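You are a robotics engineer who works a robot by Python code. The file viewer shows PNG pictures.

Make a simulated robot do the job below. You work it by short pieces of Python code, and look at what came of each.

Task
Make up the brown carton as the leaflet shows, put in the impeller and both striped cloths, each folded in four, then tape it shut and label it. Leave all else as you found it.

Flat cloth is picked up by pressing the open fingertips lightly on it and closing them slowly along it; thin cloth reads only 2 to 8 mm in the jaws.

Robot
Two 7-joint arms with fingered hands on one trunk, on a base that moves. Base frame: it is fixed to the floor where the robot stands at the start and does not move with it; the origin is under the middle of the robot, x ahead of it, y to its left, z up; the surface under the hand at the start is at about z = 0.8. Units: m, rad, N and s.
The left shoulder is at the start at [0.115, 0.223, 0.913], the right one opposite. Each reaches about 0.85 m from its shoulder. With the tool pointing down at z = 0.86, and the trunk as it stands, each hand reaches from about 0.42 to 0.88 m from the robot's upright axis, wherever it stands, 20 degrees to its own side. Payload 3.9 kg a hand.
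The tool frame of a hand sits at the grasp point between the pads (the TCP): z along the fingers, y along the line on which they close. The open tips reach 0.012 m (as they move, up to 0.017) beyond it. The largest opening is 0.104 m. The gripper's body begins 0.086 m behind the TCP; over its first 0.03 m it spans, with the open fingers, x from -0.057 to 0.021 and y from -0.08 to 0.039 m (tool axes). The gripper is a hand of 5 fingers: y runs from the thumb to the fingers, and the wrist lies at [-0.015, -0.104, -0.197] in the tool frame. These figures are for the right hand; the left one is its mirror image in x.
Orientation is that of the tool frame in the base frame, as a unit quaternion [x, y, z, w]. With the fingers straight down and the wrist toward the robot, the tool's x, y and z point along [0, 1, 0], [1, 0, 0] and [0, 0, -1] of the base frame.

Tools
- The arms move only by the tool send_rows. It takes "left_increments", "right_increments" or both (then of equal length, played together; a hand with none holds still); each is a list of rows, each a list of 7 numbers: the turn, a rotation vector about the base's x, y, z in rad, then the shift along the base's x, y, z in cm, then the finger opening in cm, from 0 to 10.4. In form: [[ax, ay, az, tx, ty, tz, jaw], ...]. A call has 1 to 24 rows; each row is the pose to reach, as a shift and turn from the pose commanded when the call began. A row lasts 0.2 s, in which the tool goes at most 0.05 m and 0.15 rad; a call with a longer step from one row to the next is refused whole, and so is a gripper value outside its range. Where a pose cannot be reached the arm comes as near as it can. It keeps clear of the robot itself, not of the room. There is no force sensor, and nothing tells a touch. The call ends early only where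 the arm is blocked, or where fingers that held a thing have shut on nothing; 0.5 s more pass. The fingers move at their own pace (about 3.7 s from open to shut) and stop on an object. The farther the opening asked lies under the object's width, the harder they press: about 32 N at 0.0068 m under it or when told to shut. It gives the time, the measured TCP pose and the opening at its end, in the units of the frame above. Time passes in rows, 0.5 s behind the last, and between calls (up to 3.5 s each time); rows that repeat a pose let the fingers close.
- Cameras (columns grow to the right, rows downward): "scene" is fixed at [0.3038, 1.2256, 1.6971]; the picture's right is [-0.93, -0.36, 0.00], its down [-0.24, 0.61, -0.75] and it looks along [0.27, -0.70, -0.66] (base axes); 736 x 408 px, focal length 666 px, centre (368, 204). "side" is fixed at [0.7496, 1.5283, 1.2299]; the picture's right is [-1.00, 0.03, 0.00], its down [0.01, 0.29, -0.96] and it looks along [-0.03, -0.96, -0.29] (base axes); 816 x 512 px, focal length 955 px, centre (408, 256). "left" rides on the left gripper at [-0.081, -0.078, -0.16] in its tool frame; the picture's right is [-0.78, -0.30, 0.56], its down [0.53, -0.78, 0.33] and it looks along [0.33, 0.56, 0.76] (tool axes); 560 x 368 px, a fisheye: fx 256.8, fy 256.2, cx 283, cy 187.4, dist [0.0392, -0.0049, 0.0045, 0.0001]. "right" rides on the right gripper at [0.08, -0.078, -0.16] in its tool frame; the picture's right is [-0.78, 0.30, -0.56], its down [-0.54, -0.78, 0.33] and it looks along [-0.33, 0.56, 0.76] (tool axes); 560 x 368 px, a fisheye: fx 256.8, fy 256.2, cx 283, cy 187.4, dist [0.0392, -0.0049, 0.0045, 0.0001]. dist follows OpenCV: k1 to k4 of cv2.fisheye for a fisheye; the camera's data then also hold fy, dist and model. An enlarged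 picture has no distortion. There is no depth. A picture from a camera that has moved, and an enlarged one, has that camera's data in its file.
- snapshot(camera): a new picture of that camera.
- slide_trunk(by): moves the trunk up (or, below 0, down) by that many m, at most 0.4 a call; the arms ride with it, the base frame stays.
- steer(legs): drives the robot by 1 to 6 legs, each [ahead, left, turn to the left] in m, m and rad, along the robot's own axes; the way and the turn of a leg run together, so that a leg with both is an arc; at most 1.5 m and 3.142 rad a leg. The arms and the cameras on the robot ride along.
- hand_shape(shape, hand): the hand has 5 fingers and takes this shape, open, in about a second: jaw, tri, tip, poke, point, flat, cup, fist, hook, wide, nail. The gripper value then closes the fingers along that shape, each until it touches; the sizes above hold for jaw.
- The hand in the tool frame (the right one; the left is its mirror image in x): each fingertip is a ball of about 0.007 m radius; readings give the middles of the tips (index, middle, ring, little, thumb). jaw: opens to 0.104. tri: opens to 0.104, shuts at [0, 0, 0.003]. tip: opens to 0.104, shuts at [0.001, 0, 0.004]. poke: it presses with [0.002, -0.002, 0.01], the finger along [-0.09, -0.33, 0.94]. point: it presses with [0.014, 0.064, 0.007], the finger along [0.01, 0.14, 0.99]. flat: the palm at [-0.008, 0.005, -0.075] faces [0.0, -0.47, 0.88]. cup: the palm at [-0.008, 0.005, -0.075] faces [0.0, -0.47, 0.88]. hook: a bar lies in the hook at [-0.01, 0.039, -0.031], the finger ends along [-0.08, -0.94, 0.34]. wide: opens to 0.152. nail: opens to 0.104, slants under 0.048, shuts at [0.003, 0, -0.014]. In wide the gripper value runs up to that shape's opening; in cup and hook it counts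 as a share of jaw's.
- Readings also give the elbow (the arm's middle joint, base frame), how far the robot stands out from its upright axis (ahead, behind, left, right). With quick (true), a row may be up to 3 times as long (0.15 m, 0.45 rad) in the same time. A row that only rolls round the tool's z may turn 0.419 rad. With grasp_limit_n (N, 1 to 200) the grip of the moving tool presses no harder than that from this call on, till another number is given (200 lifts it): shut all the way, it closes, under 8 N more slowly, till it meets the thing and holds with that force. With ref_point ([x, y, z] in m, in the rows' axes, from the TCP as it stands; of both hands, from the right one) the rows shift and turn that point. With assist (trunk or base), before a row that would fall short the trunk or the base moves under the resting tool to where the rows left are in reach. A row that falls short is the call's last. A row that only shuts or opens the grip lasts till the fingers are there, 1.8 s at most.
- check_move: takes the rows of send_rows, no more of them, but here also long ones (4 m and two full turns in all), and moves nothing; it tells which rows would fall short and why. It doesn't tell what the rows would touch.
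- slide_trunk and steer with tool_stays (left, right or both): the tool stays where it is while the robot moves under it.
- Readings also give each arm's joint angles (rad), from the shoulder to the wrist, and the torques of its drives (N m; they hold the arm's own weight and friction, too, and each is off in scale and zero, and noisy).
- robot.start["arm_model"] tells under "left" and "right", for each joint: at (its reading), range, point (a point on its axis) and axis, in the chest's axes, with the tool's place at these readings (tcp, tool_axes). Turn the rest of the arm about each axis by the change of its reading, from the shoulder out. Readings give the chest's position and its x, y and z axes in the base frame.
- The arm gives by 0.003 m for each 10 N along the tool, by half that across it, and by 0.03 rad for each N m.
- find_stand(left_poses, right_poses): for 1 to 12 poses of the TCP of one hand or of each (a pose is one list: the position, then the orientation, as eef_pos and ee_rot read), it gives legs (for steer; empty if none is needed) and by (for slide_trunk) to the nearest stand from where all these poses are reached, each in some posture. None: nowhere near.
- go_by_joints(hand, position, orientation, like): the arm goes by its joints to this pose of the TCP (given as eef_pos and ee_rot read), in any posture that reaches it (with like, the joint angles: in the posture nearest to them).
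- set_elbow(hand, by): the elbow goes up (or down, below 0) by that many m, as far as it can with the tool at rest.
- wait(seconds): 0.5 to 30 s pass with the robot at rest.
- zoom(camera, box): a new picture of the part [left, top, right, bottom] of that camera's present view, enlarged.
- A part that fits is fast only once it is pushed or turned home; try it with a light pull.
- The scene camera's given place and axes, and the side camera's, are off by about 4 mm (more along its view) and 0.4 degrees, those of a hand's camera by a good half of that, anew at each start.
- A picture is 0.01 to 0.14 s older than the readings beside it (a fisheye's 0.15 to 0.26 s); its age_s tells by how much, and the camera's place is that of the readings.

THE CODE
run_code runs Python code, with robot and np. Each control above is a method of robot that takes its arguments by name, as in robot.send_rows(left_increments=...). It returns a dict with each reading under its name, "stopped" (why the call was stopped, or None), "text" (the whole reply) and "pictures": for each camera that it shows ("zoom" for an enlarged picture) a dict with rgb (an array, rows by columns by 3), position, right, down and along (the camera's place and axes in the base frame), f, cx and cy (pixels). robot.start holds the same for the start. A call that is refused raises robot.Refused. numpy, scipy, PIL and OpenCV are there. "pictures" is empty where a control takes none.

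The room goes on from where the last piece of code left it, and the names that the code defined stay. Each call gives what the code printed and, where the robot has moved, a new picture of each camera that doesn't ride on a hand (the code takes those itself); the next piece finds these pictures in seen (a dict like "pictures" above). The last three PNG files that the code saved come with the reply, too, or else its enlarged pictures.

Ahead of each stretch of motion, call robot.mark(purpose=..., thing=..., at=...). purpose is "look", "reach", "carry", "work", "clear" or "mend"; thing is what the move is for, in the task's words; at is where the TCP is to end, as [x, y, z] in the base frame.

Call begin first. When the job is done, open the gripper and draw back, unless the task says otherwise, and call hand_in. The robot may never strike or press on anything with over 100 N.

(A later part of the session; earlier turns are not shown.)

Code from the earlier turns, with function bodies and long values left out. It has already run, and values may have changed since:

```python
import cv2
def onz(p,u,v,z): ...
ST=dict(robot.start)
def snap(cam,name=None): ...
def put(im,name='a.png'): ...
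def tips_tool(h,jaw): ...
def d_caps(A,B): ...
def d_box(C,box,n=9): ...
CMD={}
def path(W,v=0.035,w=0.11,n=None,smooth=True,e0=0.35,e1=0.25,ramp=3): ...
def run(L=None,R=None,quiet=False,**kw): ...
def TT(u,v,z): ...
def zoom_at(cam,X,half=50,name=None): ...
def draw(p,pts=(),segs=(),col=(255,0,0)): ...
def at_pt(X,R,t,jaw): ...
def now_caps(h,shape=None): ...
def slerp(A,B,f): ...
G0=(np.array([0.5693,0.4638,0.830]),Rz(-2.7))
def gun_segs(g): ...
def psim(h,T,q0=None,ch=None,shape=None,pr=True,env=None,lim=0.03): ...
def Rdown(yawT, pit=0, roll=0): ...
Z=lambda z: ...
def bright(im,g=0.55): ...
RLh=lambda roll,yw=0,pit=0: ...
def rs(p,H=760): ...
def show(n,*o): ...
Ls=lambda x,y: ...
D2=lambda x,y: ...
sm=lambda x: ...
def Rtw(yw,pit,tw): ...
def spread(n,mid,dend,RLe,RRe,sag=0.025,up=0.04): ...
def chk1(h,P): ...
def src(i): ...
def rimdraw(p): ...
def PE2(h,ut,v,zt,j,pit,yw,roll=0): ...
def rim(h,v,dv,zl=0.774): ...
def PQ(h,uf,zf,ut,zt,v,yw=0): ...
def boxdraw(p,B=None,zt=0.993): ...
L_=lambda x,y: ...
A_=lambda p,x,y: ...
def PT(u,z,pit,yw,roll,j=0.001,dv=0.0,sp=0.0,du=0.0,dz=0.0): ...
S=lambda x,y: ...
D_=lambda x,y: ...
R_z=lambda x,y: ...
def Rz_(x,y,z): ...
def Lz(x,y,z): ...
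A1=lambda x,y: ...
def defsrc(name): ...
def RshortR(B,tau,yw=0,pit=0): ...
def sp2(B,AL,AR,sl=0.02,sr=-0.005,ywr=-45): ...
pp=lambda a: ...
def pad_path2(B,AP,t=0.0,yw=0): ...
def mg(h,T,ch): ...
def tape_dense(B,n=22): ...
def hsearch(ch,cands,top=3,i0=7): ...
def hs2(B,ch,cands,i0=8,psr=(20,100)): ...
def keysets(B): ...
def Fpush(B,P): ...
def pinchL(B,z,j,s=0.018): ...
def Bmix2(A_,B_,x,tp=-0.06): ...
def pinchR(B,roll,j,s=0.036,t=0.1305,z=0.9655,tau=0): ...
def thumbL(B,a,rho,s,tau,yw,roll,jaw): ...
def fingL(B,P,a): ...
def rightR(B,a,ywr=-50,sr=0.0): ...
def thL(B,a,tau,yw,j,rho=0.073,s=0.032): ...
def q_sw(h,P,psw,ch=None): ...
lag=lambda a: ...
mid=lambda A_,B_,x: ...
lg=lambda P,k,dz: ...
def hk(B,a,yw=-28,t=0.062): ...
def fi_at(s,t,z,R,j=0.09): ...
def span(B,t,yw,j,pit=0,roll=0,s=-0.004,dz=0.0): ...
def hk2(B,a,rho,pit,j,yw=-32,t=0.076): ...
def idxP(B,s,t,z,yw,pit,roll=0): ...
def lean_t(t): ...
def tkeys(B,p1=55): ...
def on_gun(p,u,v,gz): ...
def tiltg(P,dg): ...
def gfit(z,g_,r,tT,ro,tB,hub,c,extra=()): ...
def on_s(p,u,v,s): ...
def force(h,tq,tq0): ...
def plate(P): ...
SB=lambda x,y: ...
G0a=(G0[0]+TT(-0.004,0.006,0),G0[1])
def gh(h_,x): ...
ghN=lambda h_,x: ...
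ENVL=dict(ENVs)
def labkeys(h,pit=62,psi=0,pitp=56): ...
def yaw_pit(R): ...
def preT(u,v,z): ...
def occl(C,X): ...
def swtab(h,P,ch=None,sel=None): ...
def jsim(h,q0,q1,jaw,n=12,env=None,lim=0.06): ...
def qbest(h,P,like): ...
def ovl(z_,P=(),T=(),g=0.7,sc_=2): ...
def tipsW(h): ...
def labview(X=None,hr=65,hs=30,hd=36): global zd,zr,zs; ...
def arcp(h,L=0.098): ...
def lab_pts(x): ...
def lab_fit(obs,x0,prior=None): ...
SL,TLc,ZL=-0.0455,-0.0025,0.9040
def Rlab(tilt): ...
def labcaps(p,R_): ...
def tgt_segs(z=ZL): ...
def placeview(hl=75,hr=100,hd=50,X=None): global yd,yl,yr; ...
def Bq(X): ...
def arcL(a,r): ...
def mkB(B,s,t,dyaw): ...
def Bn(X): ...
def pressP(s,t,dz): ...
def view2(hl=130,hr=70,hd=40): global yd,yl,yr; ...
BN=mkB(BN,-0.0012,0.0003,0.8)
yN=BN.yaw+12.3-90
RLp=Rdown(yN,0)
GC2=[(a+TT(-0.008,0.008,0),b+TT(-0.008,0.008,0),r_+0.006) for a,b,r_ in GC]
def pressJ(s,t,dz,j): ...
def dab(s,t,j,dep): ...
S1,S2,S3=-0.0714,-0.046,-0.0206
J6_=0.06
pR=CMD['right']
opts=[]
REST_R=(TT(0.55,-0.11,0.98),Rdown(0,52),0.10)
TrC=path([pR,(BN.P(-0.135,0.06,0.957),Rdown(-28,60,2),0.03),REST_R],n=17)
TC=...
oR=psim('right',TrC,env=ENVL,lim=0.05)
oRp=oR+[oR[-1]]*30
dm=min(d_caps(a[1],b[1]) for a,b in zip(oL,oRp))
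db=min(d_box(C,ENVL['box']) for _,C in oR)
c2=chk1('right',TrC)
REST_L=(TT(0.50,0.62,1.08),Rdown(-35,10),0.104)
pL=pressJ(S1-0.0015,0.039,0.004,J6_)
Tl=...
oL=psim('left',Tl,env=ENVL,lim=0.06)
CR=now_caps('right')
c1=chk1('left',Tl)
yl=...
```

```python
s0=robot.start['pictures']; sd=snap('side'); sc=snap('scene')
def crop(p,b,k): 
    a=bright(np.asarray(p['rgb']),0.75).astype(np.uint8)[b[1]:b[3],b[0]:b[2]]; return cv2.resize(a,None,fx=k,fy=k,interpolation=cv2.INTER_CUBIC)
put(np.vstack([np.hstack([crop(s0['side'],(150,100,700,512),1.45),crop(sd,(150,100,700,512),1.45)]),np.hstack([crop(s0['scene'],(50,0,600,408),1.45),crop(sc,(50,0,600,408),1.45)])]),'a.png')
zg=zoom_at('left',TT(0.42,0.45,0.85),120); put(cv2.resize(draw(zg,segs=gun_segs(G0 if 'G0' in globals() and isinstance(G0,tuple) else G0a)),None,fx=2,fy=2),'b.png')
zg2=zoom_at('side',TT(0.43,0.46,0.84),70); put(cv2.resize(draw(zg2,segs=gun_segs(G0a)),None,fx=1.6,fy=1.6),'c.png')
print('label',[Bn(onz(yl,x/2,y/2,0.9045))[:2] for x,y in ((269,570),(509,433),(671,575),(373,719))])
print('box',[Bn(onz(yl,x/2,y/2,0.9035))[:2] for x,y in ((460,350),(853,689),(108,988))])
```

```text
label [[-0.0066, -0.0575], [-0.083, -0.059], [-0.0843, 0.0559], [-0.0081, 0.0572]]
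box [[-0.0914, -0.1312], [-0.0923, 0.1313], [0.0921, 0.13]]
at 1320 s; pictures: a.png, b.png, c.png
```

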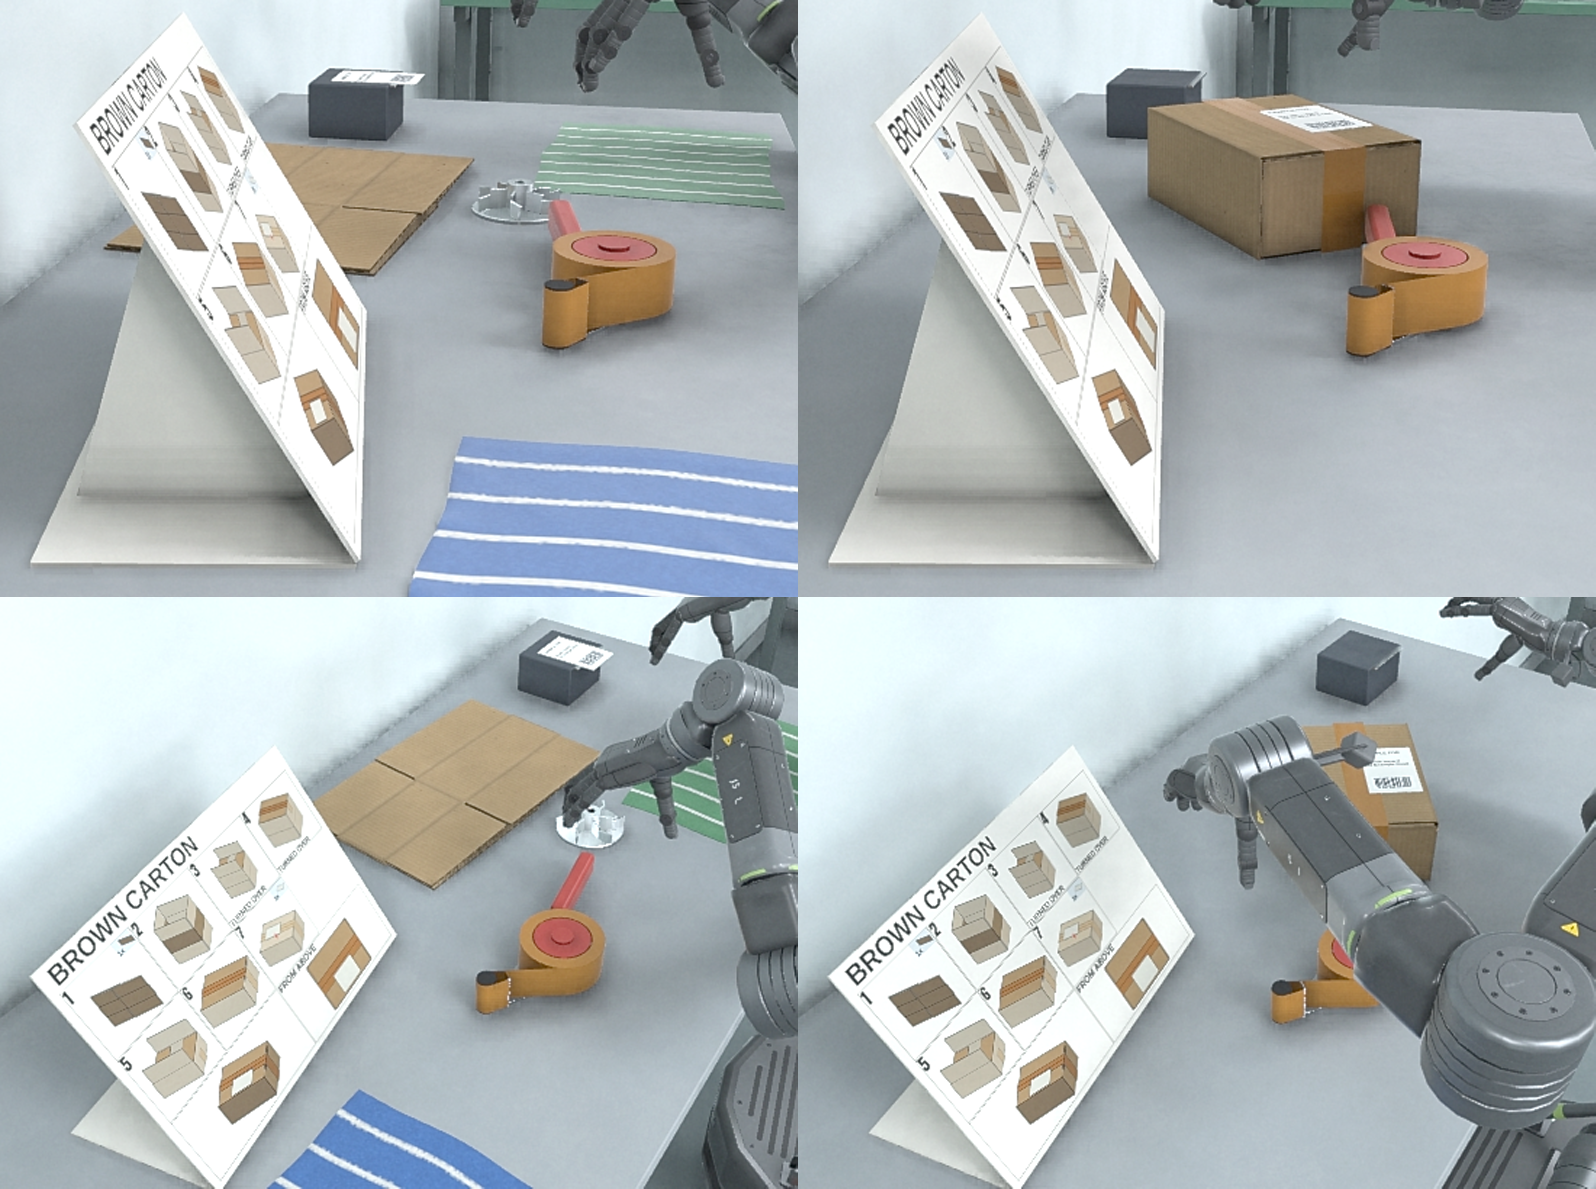

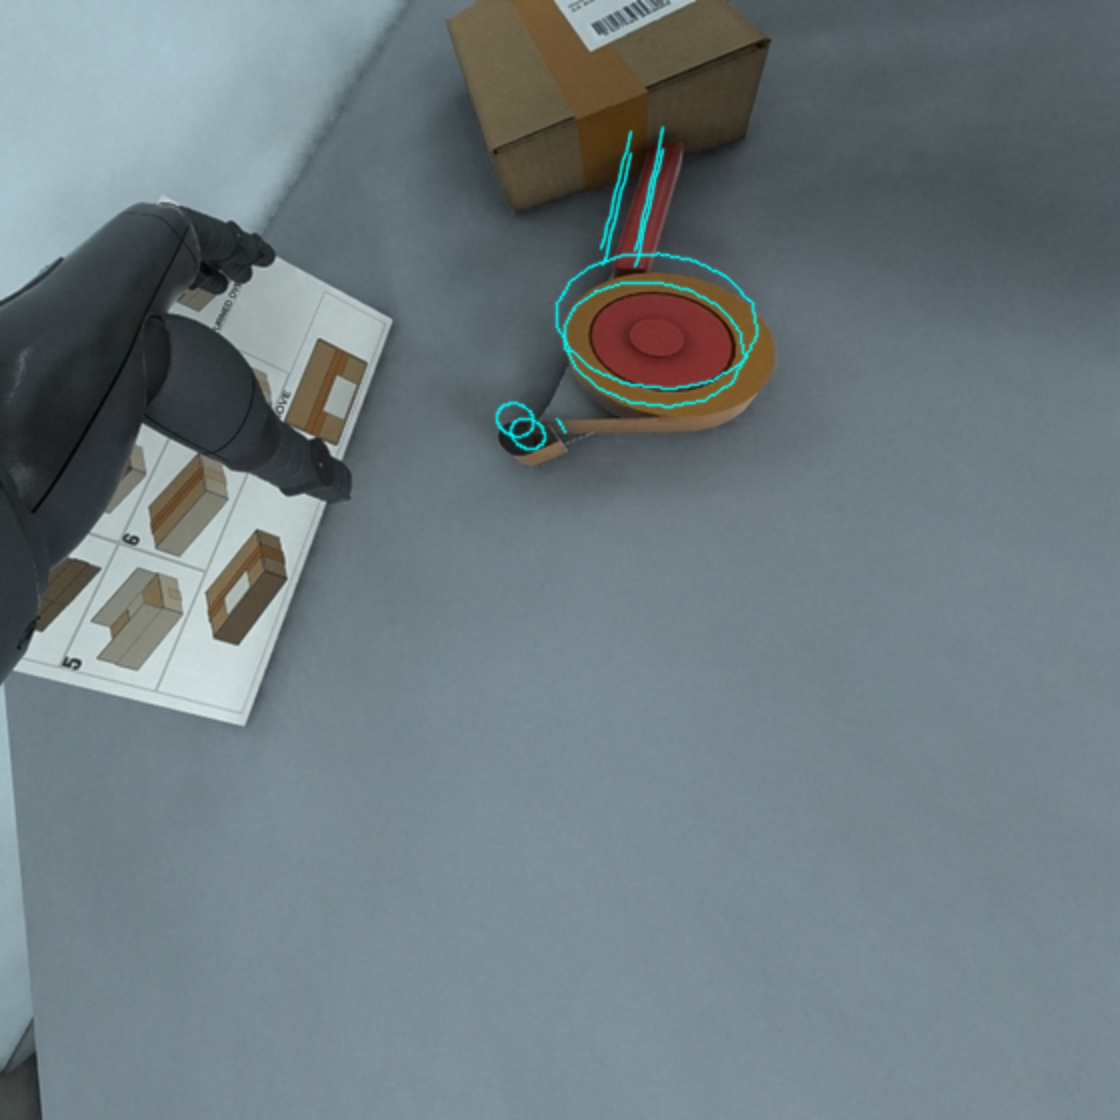

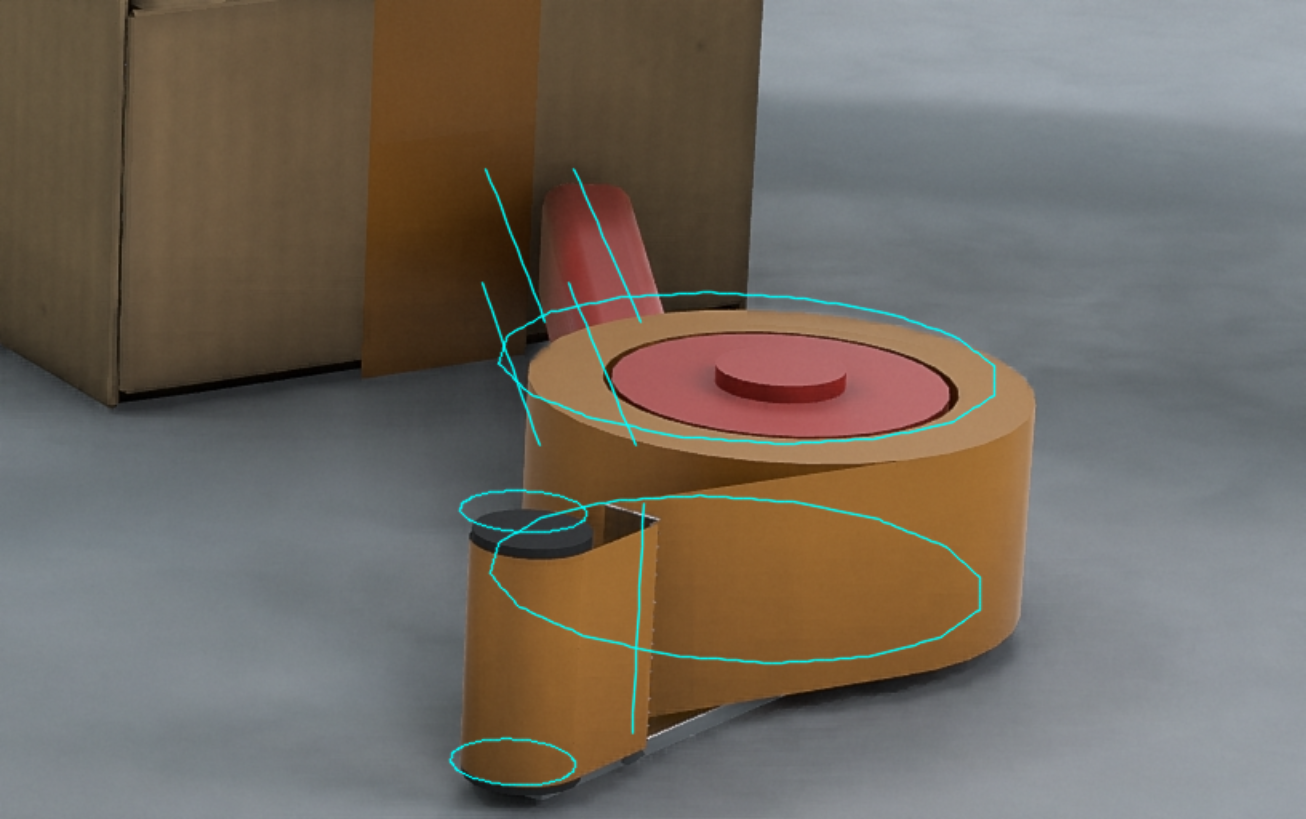

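```python
RLs=Rdown(yN,0); tls=tips_tool('left',0.104)
def slideP(t,dz,s=0.05): return at_pt(BN.P(s,t,0.9035+0.0083+dz),RLs,tls[4],0.104)
t0=0.098; dT=-0.027
Ta=path([CMD['left'],(slideP(t0,0.075)[0]+BN.T*0.05+TT(0.0,0.02,0),slerp(CMD['left'][1],RLs,0.8),0.104),slideP(t0,0.010)],v=0.04,w=0.1,e1=0.35)
Tb=[slideP(t0,0.002),slideP(t0,-0.004),slideP(t0,-0.008)]+[slideP(t0+dT*f_,-0.008) for f_ in (0.12,0.38,0.66,0.89,1.0)]+[slideP(t0+dT,-0.002),slideP(t0+dT,0.008)]
REST_L=(TT(0.50,0.64,1.07),Rdown(-32,10),0.104)
Tc_=path([Tb[-1],(slideP(t0+dT,0.07)[0]+BN.T*0.02,RLs,0.104),REST_L],v=0.04,w=0.1)
oL=psim('left',Ta+Tb+Tc_,env=ENVL,lim=0.06); CR=now_caps('right'); print(len(Ta),len(Tb),len(Tc_),'right',min(d_caps(C,CR) for _,C in oL),'gun',min(d_caps(C,GC2) for _,C in oL))
print([Bn(slideP(t0,0)[0]+RLs@t_) for t_ in tls])
c1=chk1('left',(Ta+Tb)[:24]); print(c1)
if 'every' in c1 and len(Ta+Tb)<=24:
    robot.mark(purpose='mend',thing='brown carton',at=[float(x) for x in Tb[-3][0]])
    r=run(L=Ta+Tb)
    c2=chk1('left',Tc_); print(c2)
    if 'every' in c2:
        robot.mark(purpose='clear',thing='brown carton',at=[float(x) for x in REST_L[0]])
        r=run(L=Tc_)
    yl=zoom_at('left',BN.P(-0.01,0.03,ZL-0.03),72); yd=zoom_at('side',BN.P(0,-0.02,ZL-0.04),78); yr=zoom_at('right',BN.P(0,-0.12,ZL-0.04),110)
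    put(ovl(yl,g=0.85),'a.png'); put(ovl(yd,g=0.85),'b.png'); put(ovl(yr,g=0.85),'c.png')
```

```text
left n 39 ikerr 0.0000 margin 0.35 (J4 row 3) elbow z min 1.086 q [ 0.94  1.62 -0.9   2.08  1.71 -0.78 -0.13] {'box': (-0.01, 16)}
14 10 15 right 0.27856543122501326 gun 0.08842310345464828
[[0.044, -0.019, 0.9108], [0.061, -0.02, 0.9098], [0.078, -0.021, 0.9138], [0.093, -0.018, 0.9328], [0.05, 0.098, 0.9118]]
every row is in reach
left p [0.6362 0.105  0.9222] err mm [0.6 0.2 0.4] deg [-0.2  0.3  0.2] w 0.0972 q [1.164, 0.309, -1.33, 1.499, 1.042, -1.005, 0.216]
right p [ 0.5147 -0.2249  0.9794] err mm [ 0.8 -0.3 -0.6] deg [-0.  -0.2  0.3] w 0.0952 q [0.026, 1.527, -0.766, 2.054, -1.096, -0.857, 2.435]
every row is in reach
left p [0.6253 0.5184 1.0695] err mm [ 0.4 -0.4 -0.5] deg [ 0.  -0.  -0.1] w 0.0972 q [1.014, 1.62, -0.969, 2.086, 1.709, -0.773, -0.133]
right p [ 0.5138 -0.2238  0.9802] err mm [-0.1  0.8  0.2] deg [-0.1 -0.3  0.3] w 0.0952 q [0.024, 1.529, -0.768, 2.053, -1.1, -0.857, 2.438]
at 1336 s; pictures: scene, side, a.png, b.png, c.png
```

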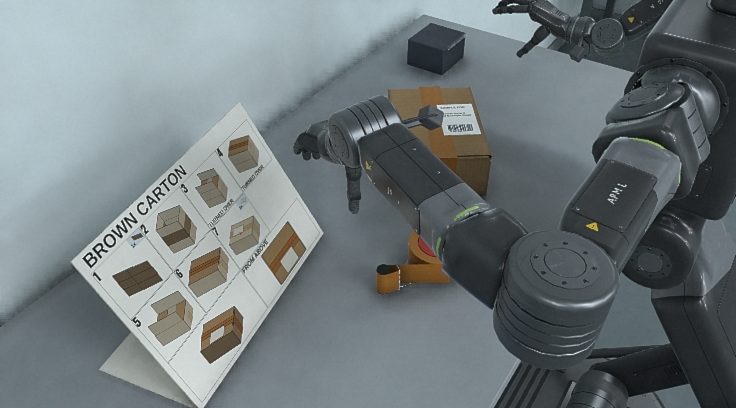

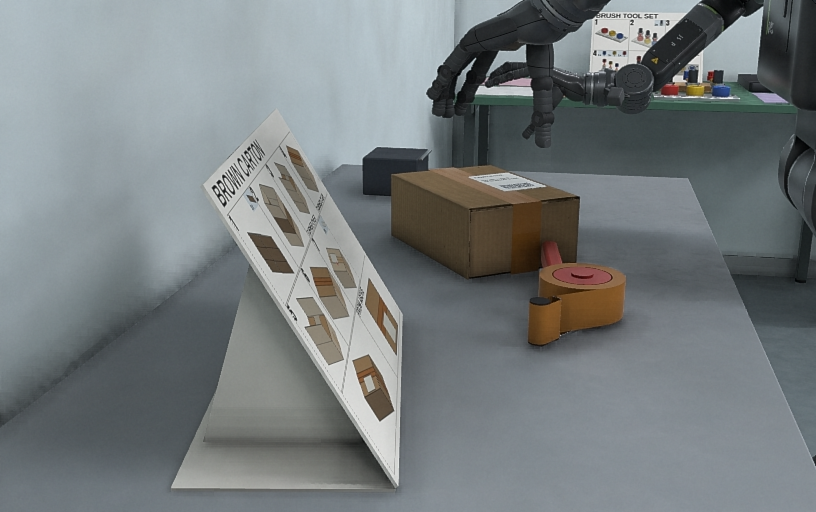

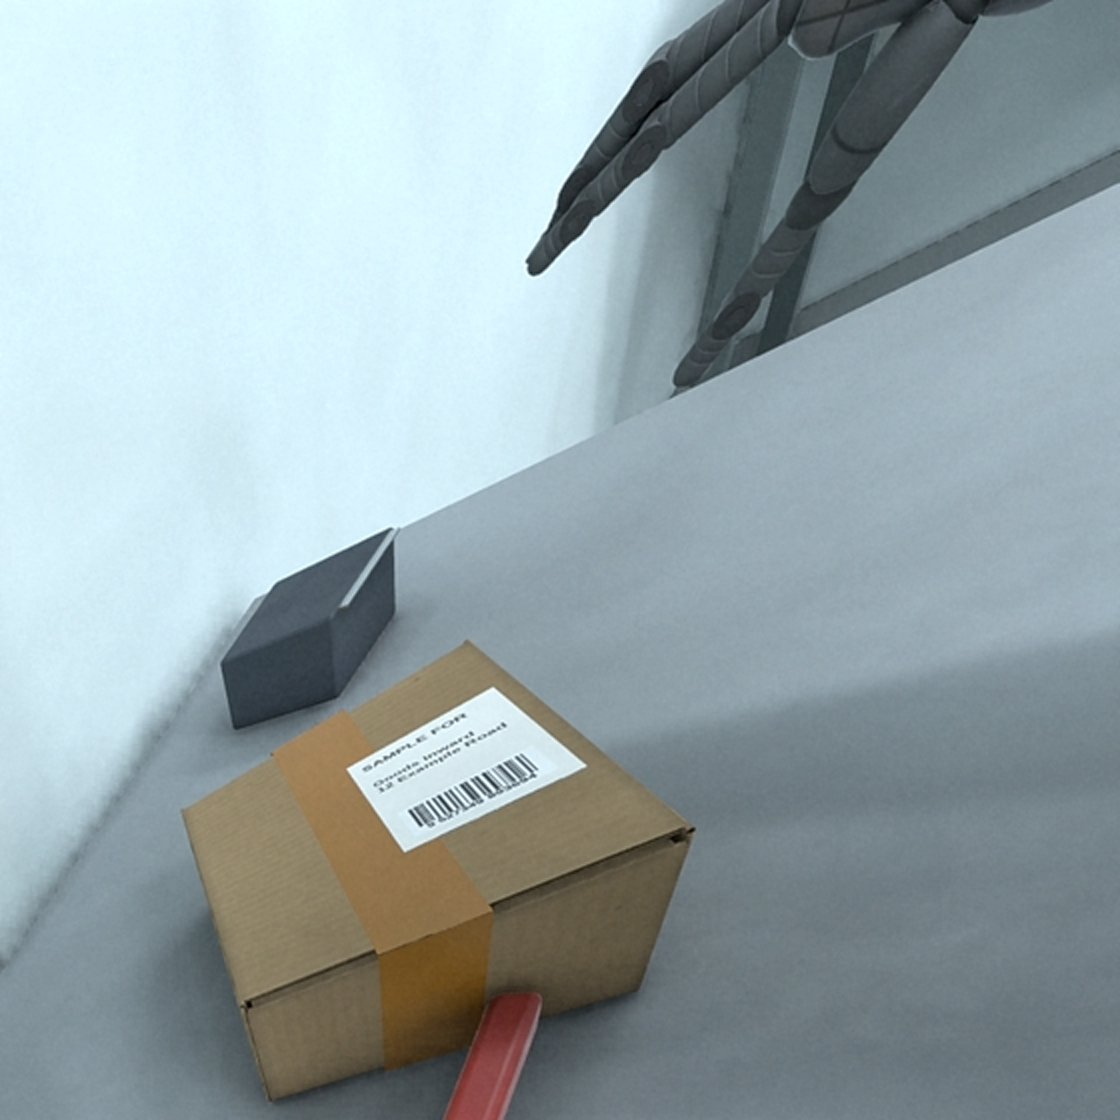

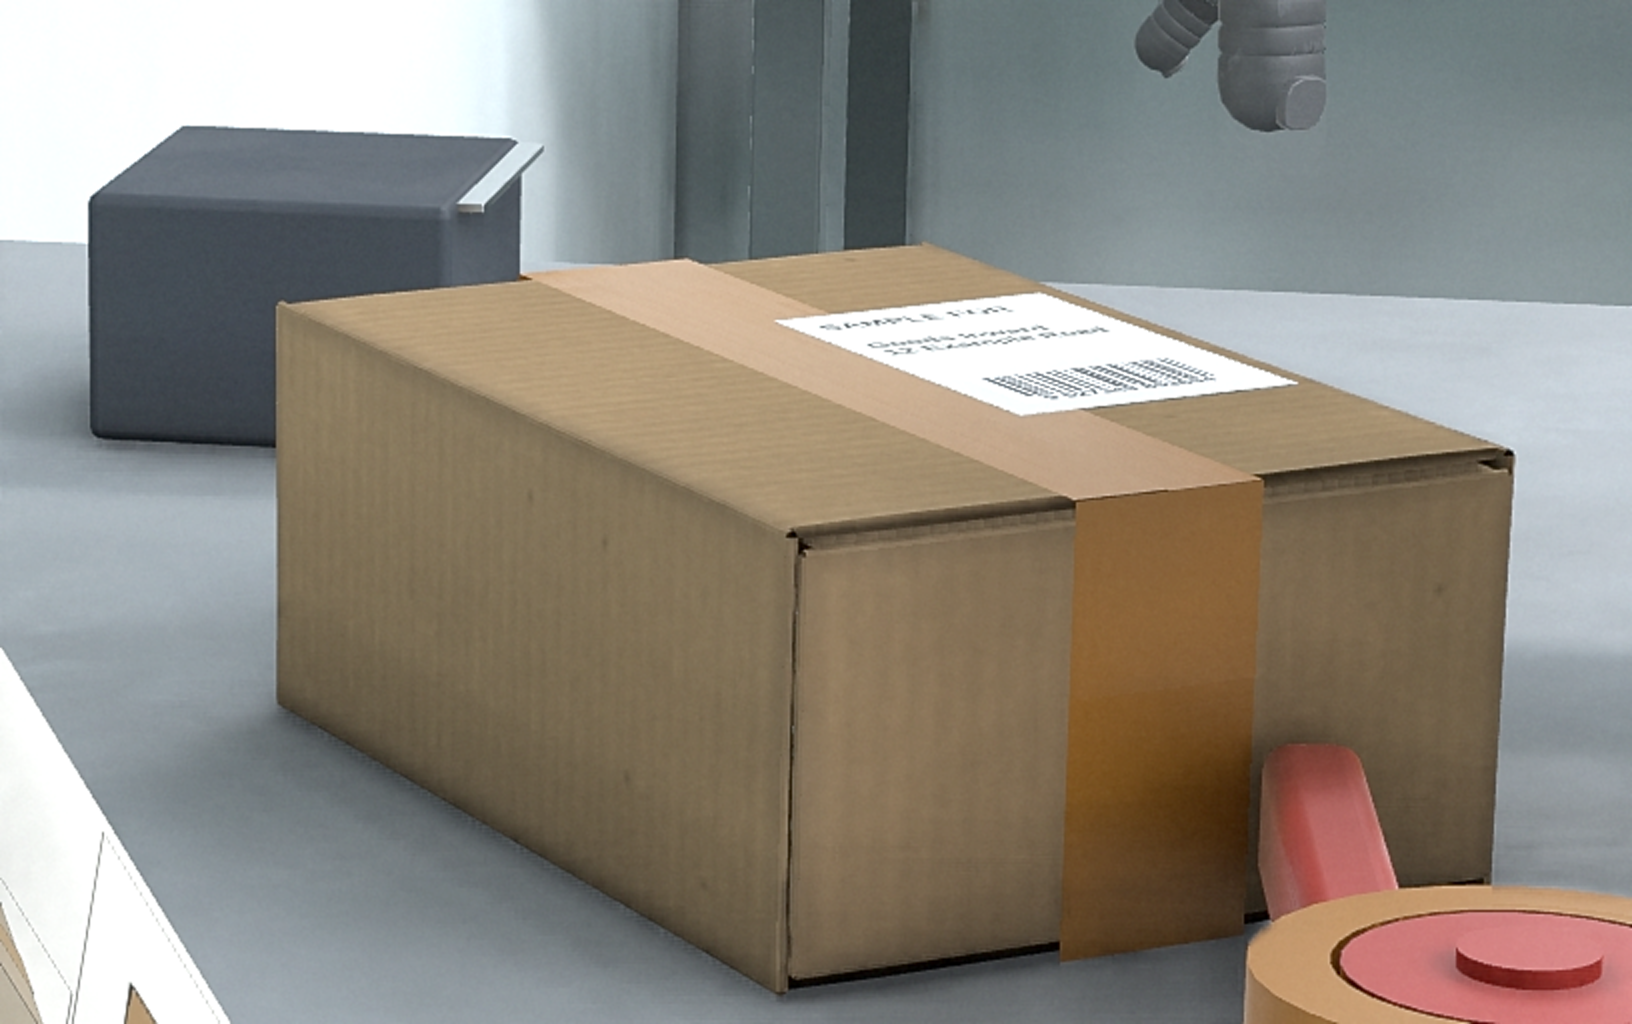

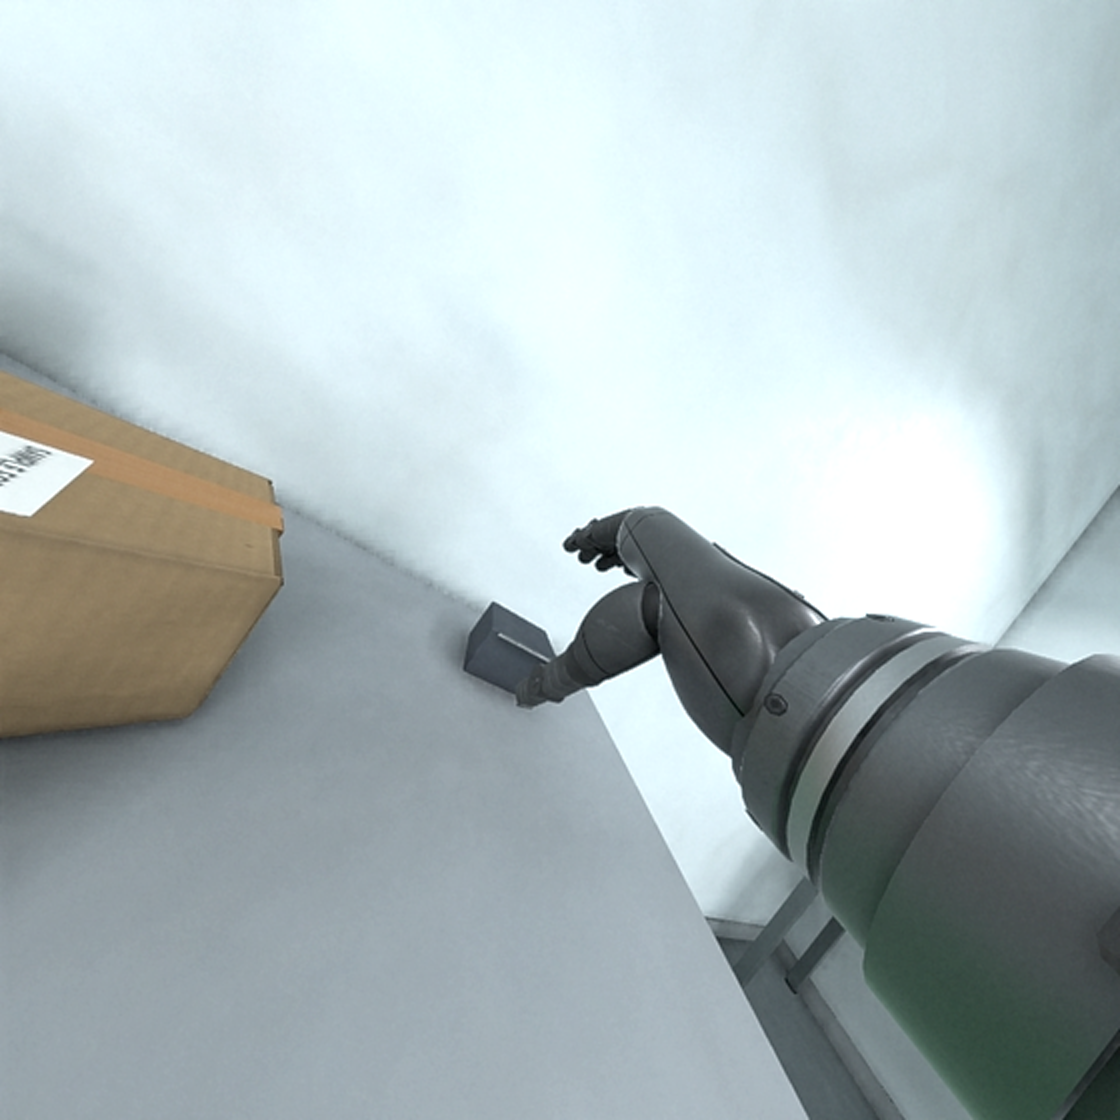

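Request:
hand_in()

```text
Handed in.
```

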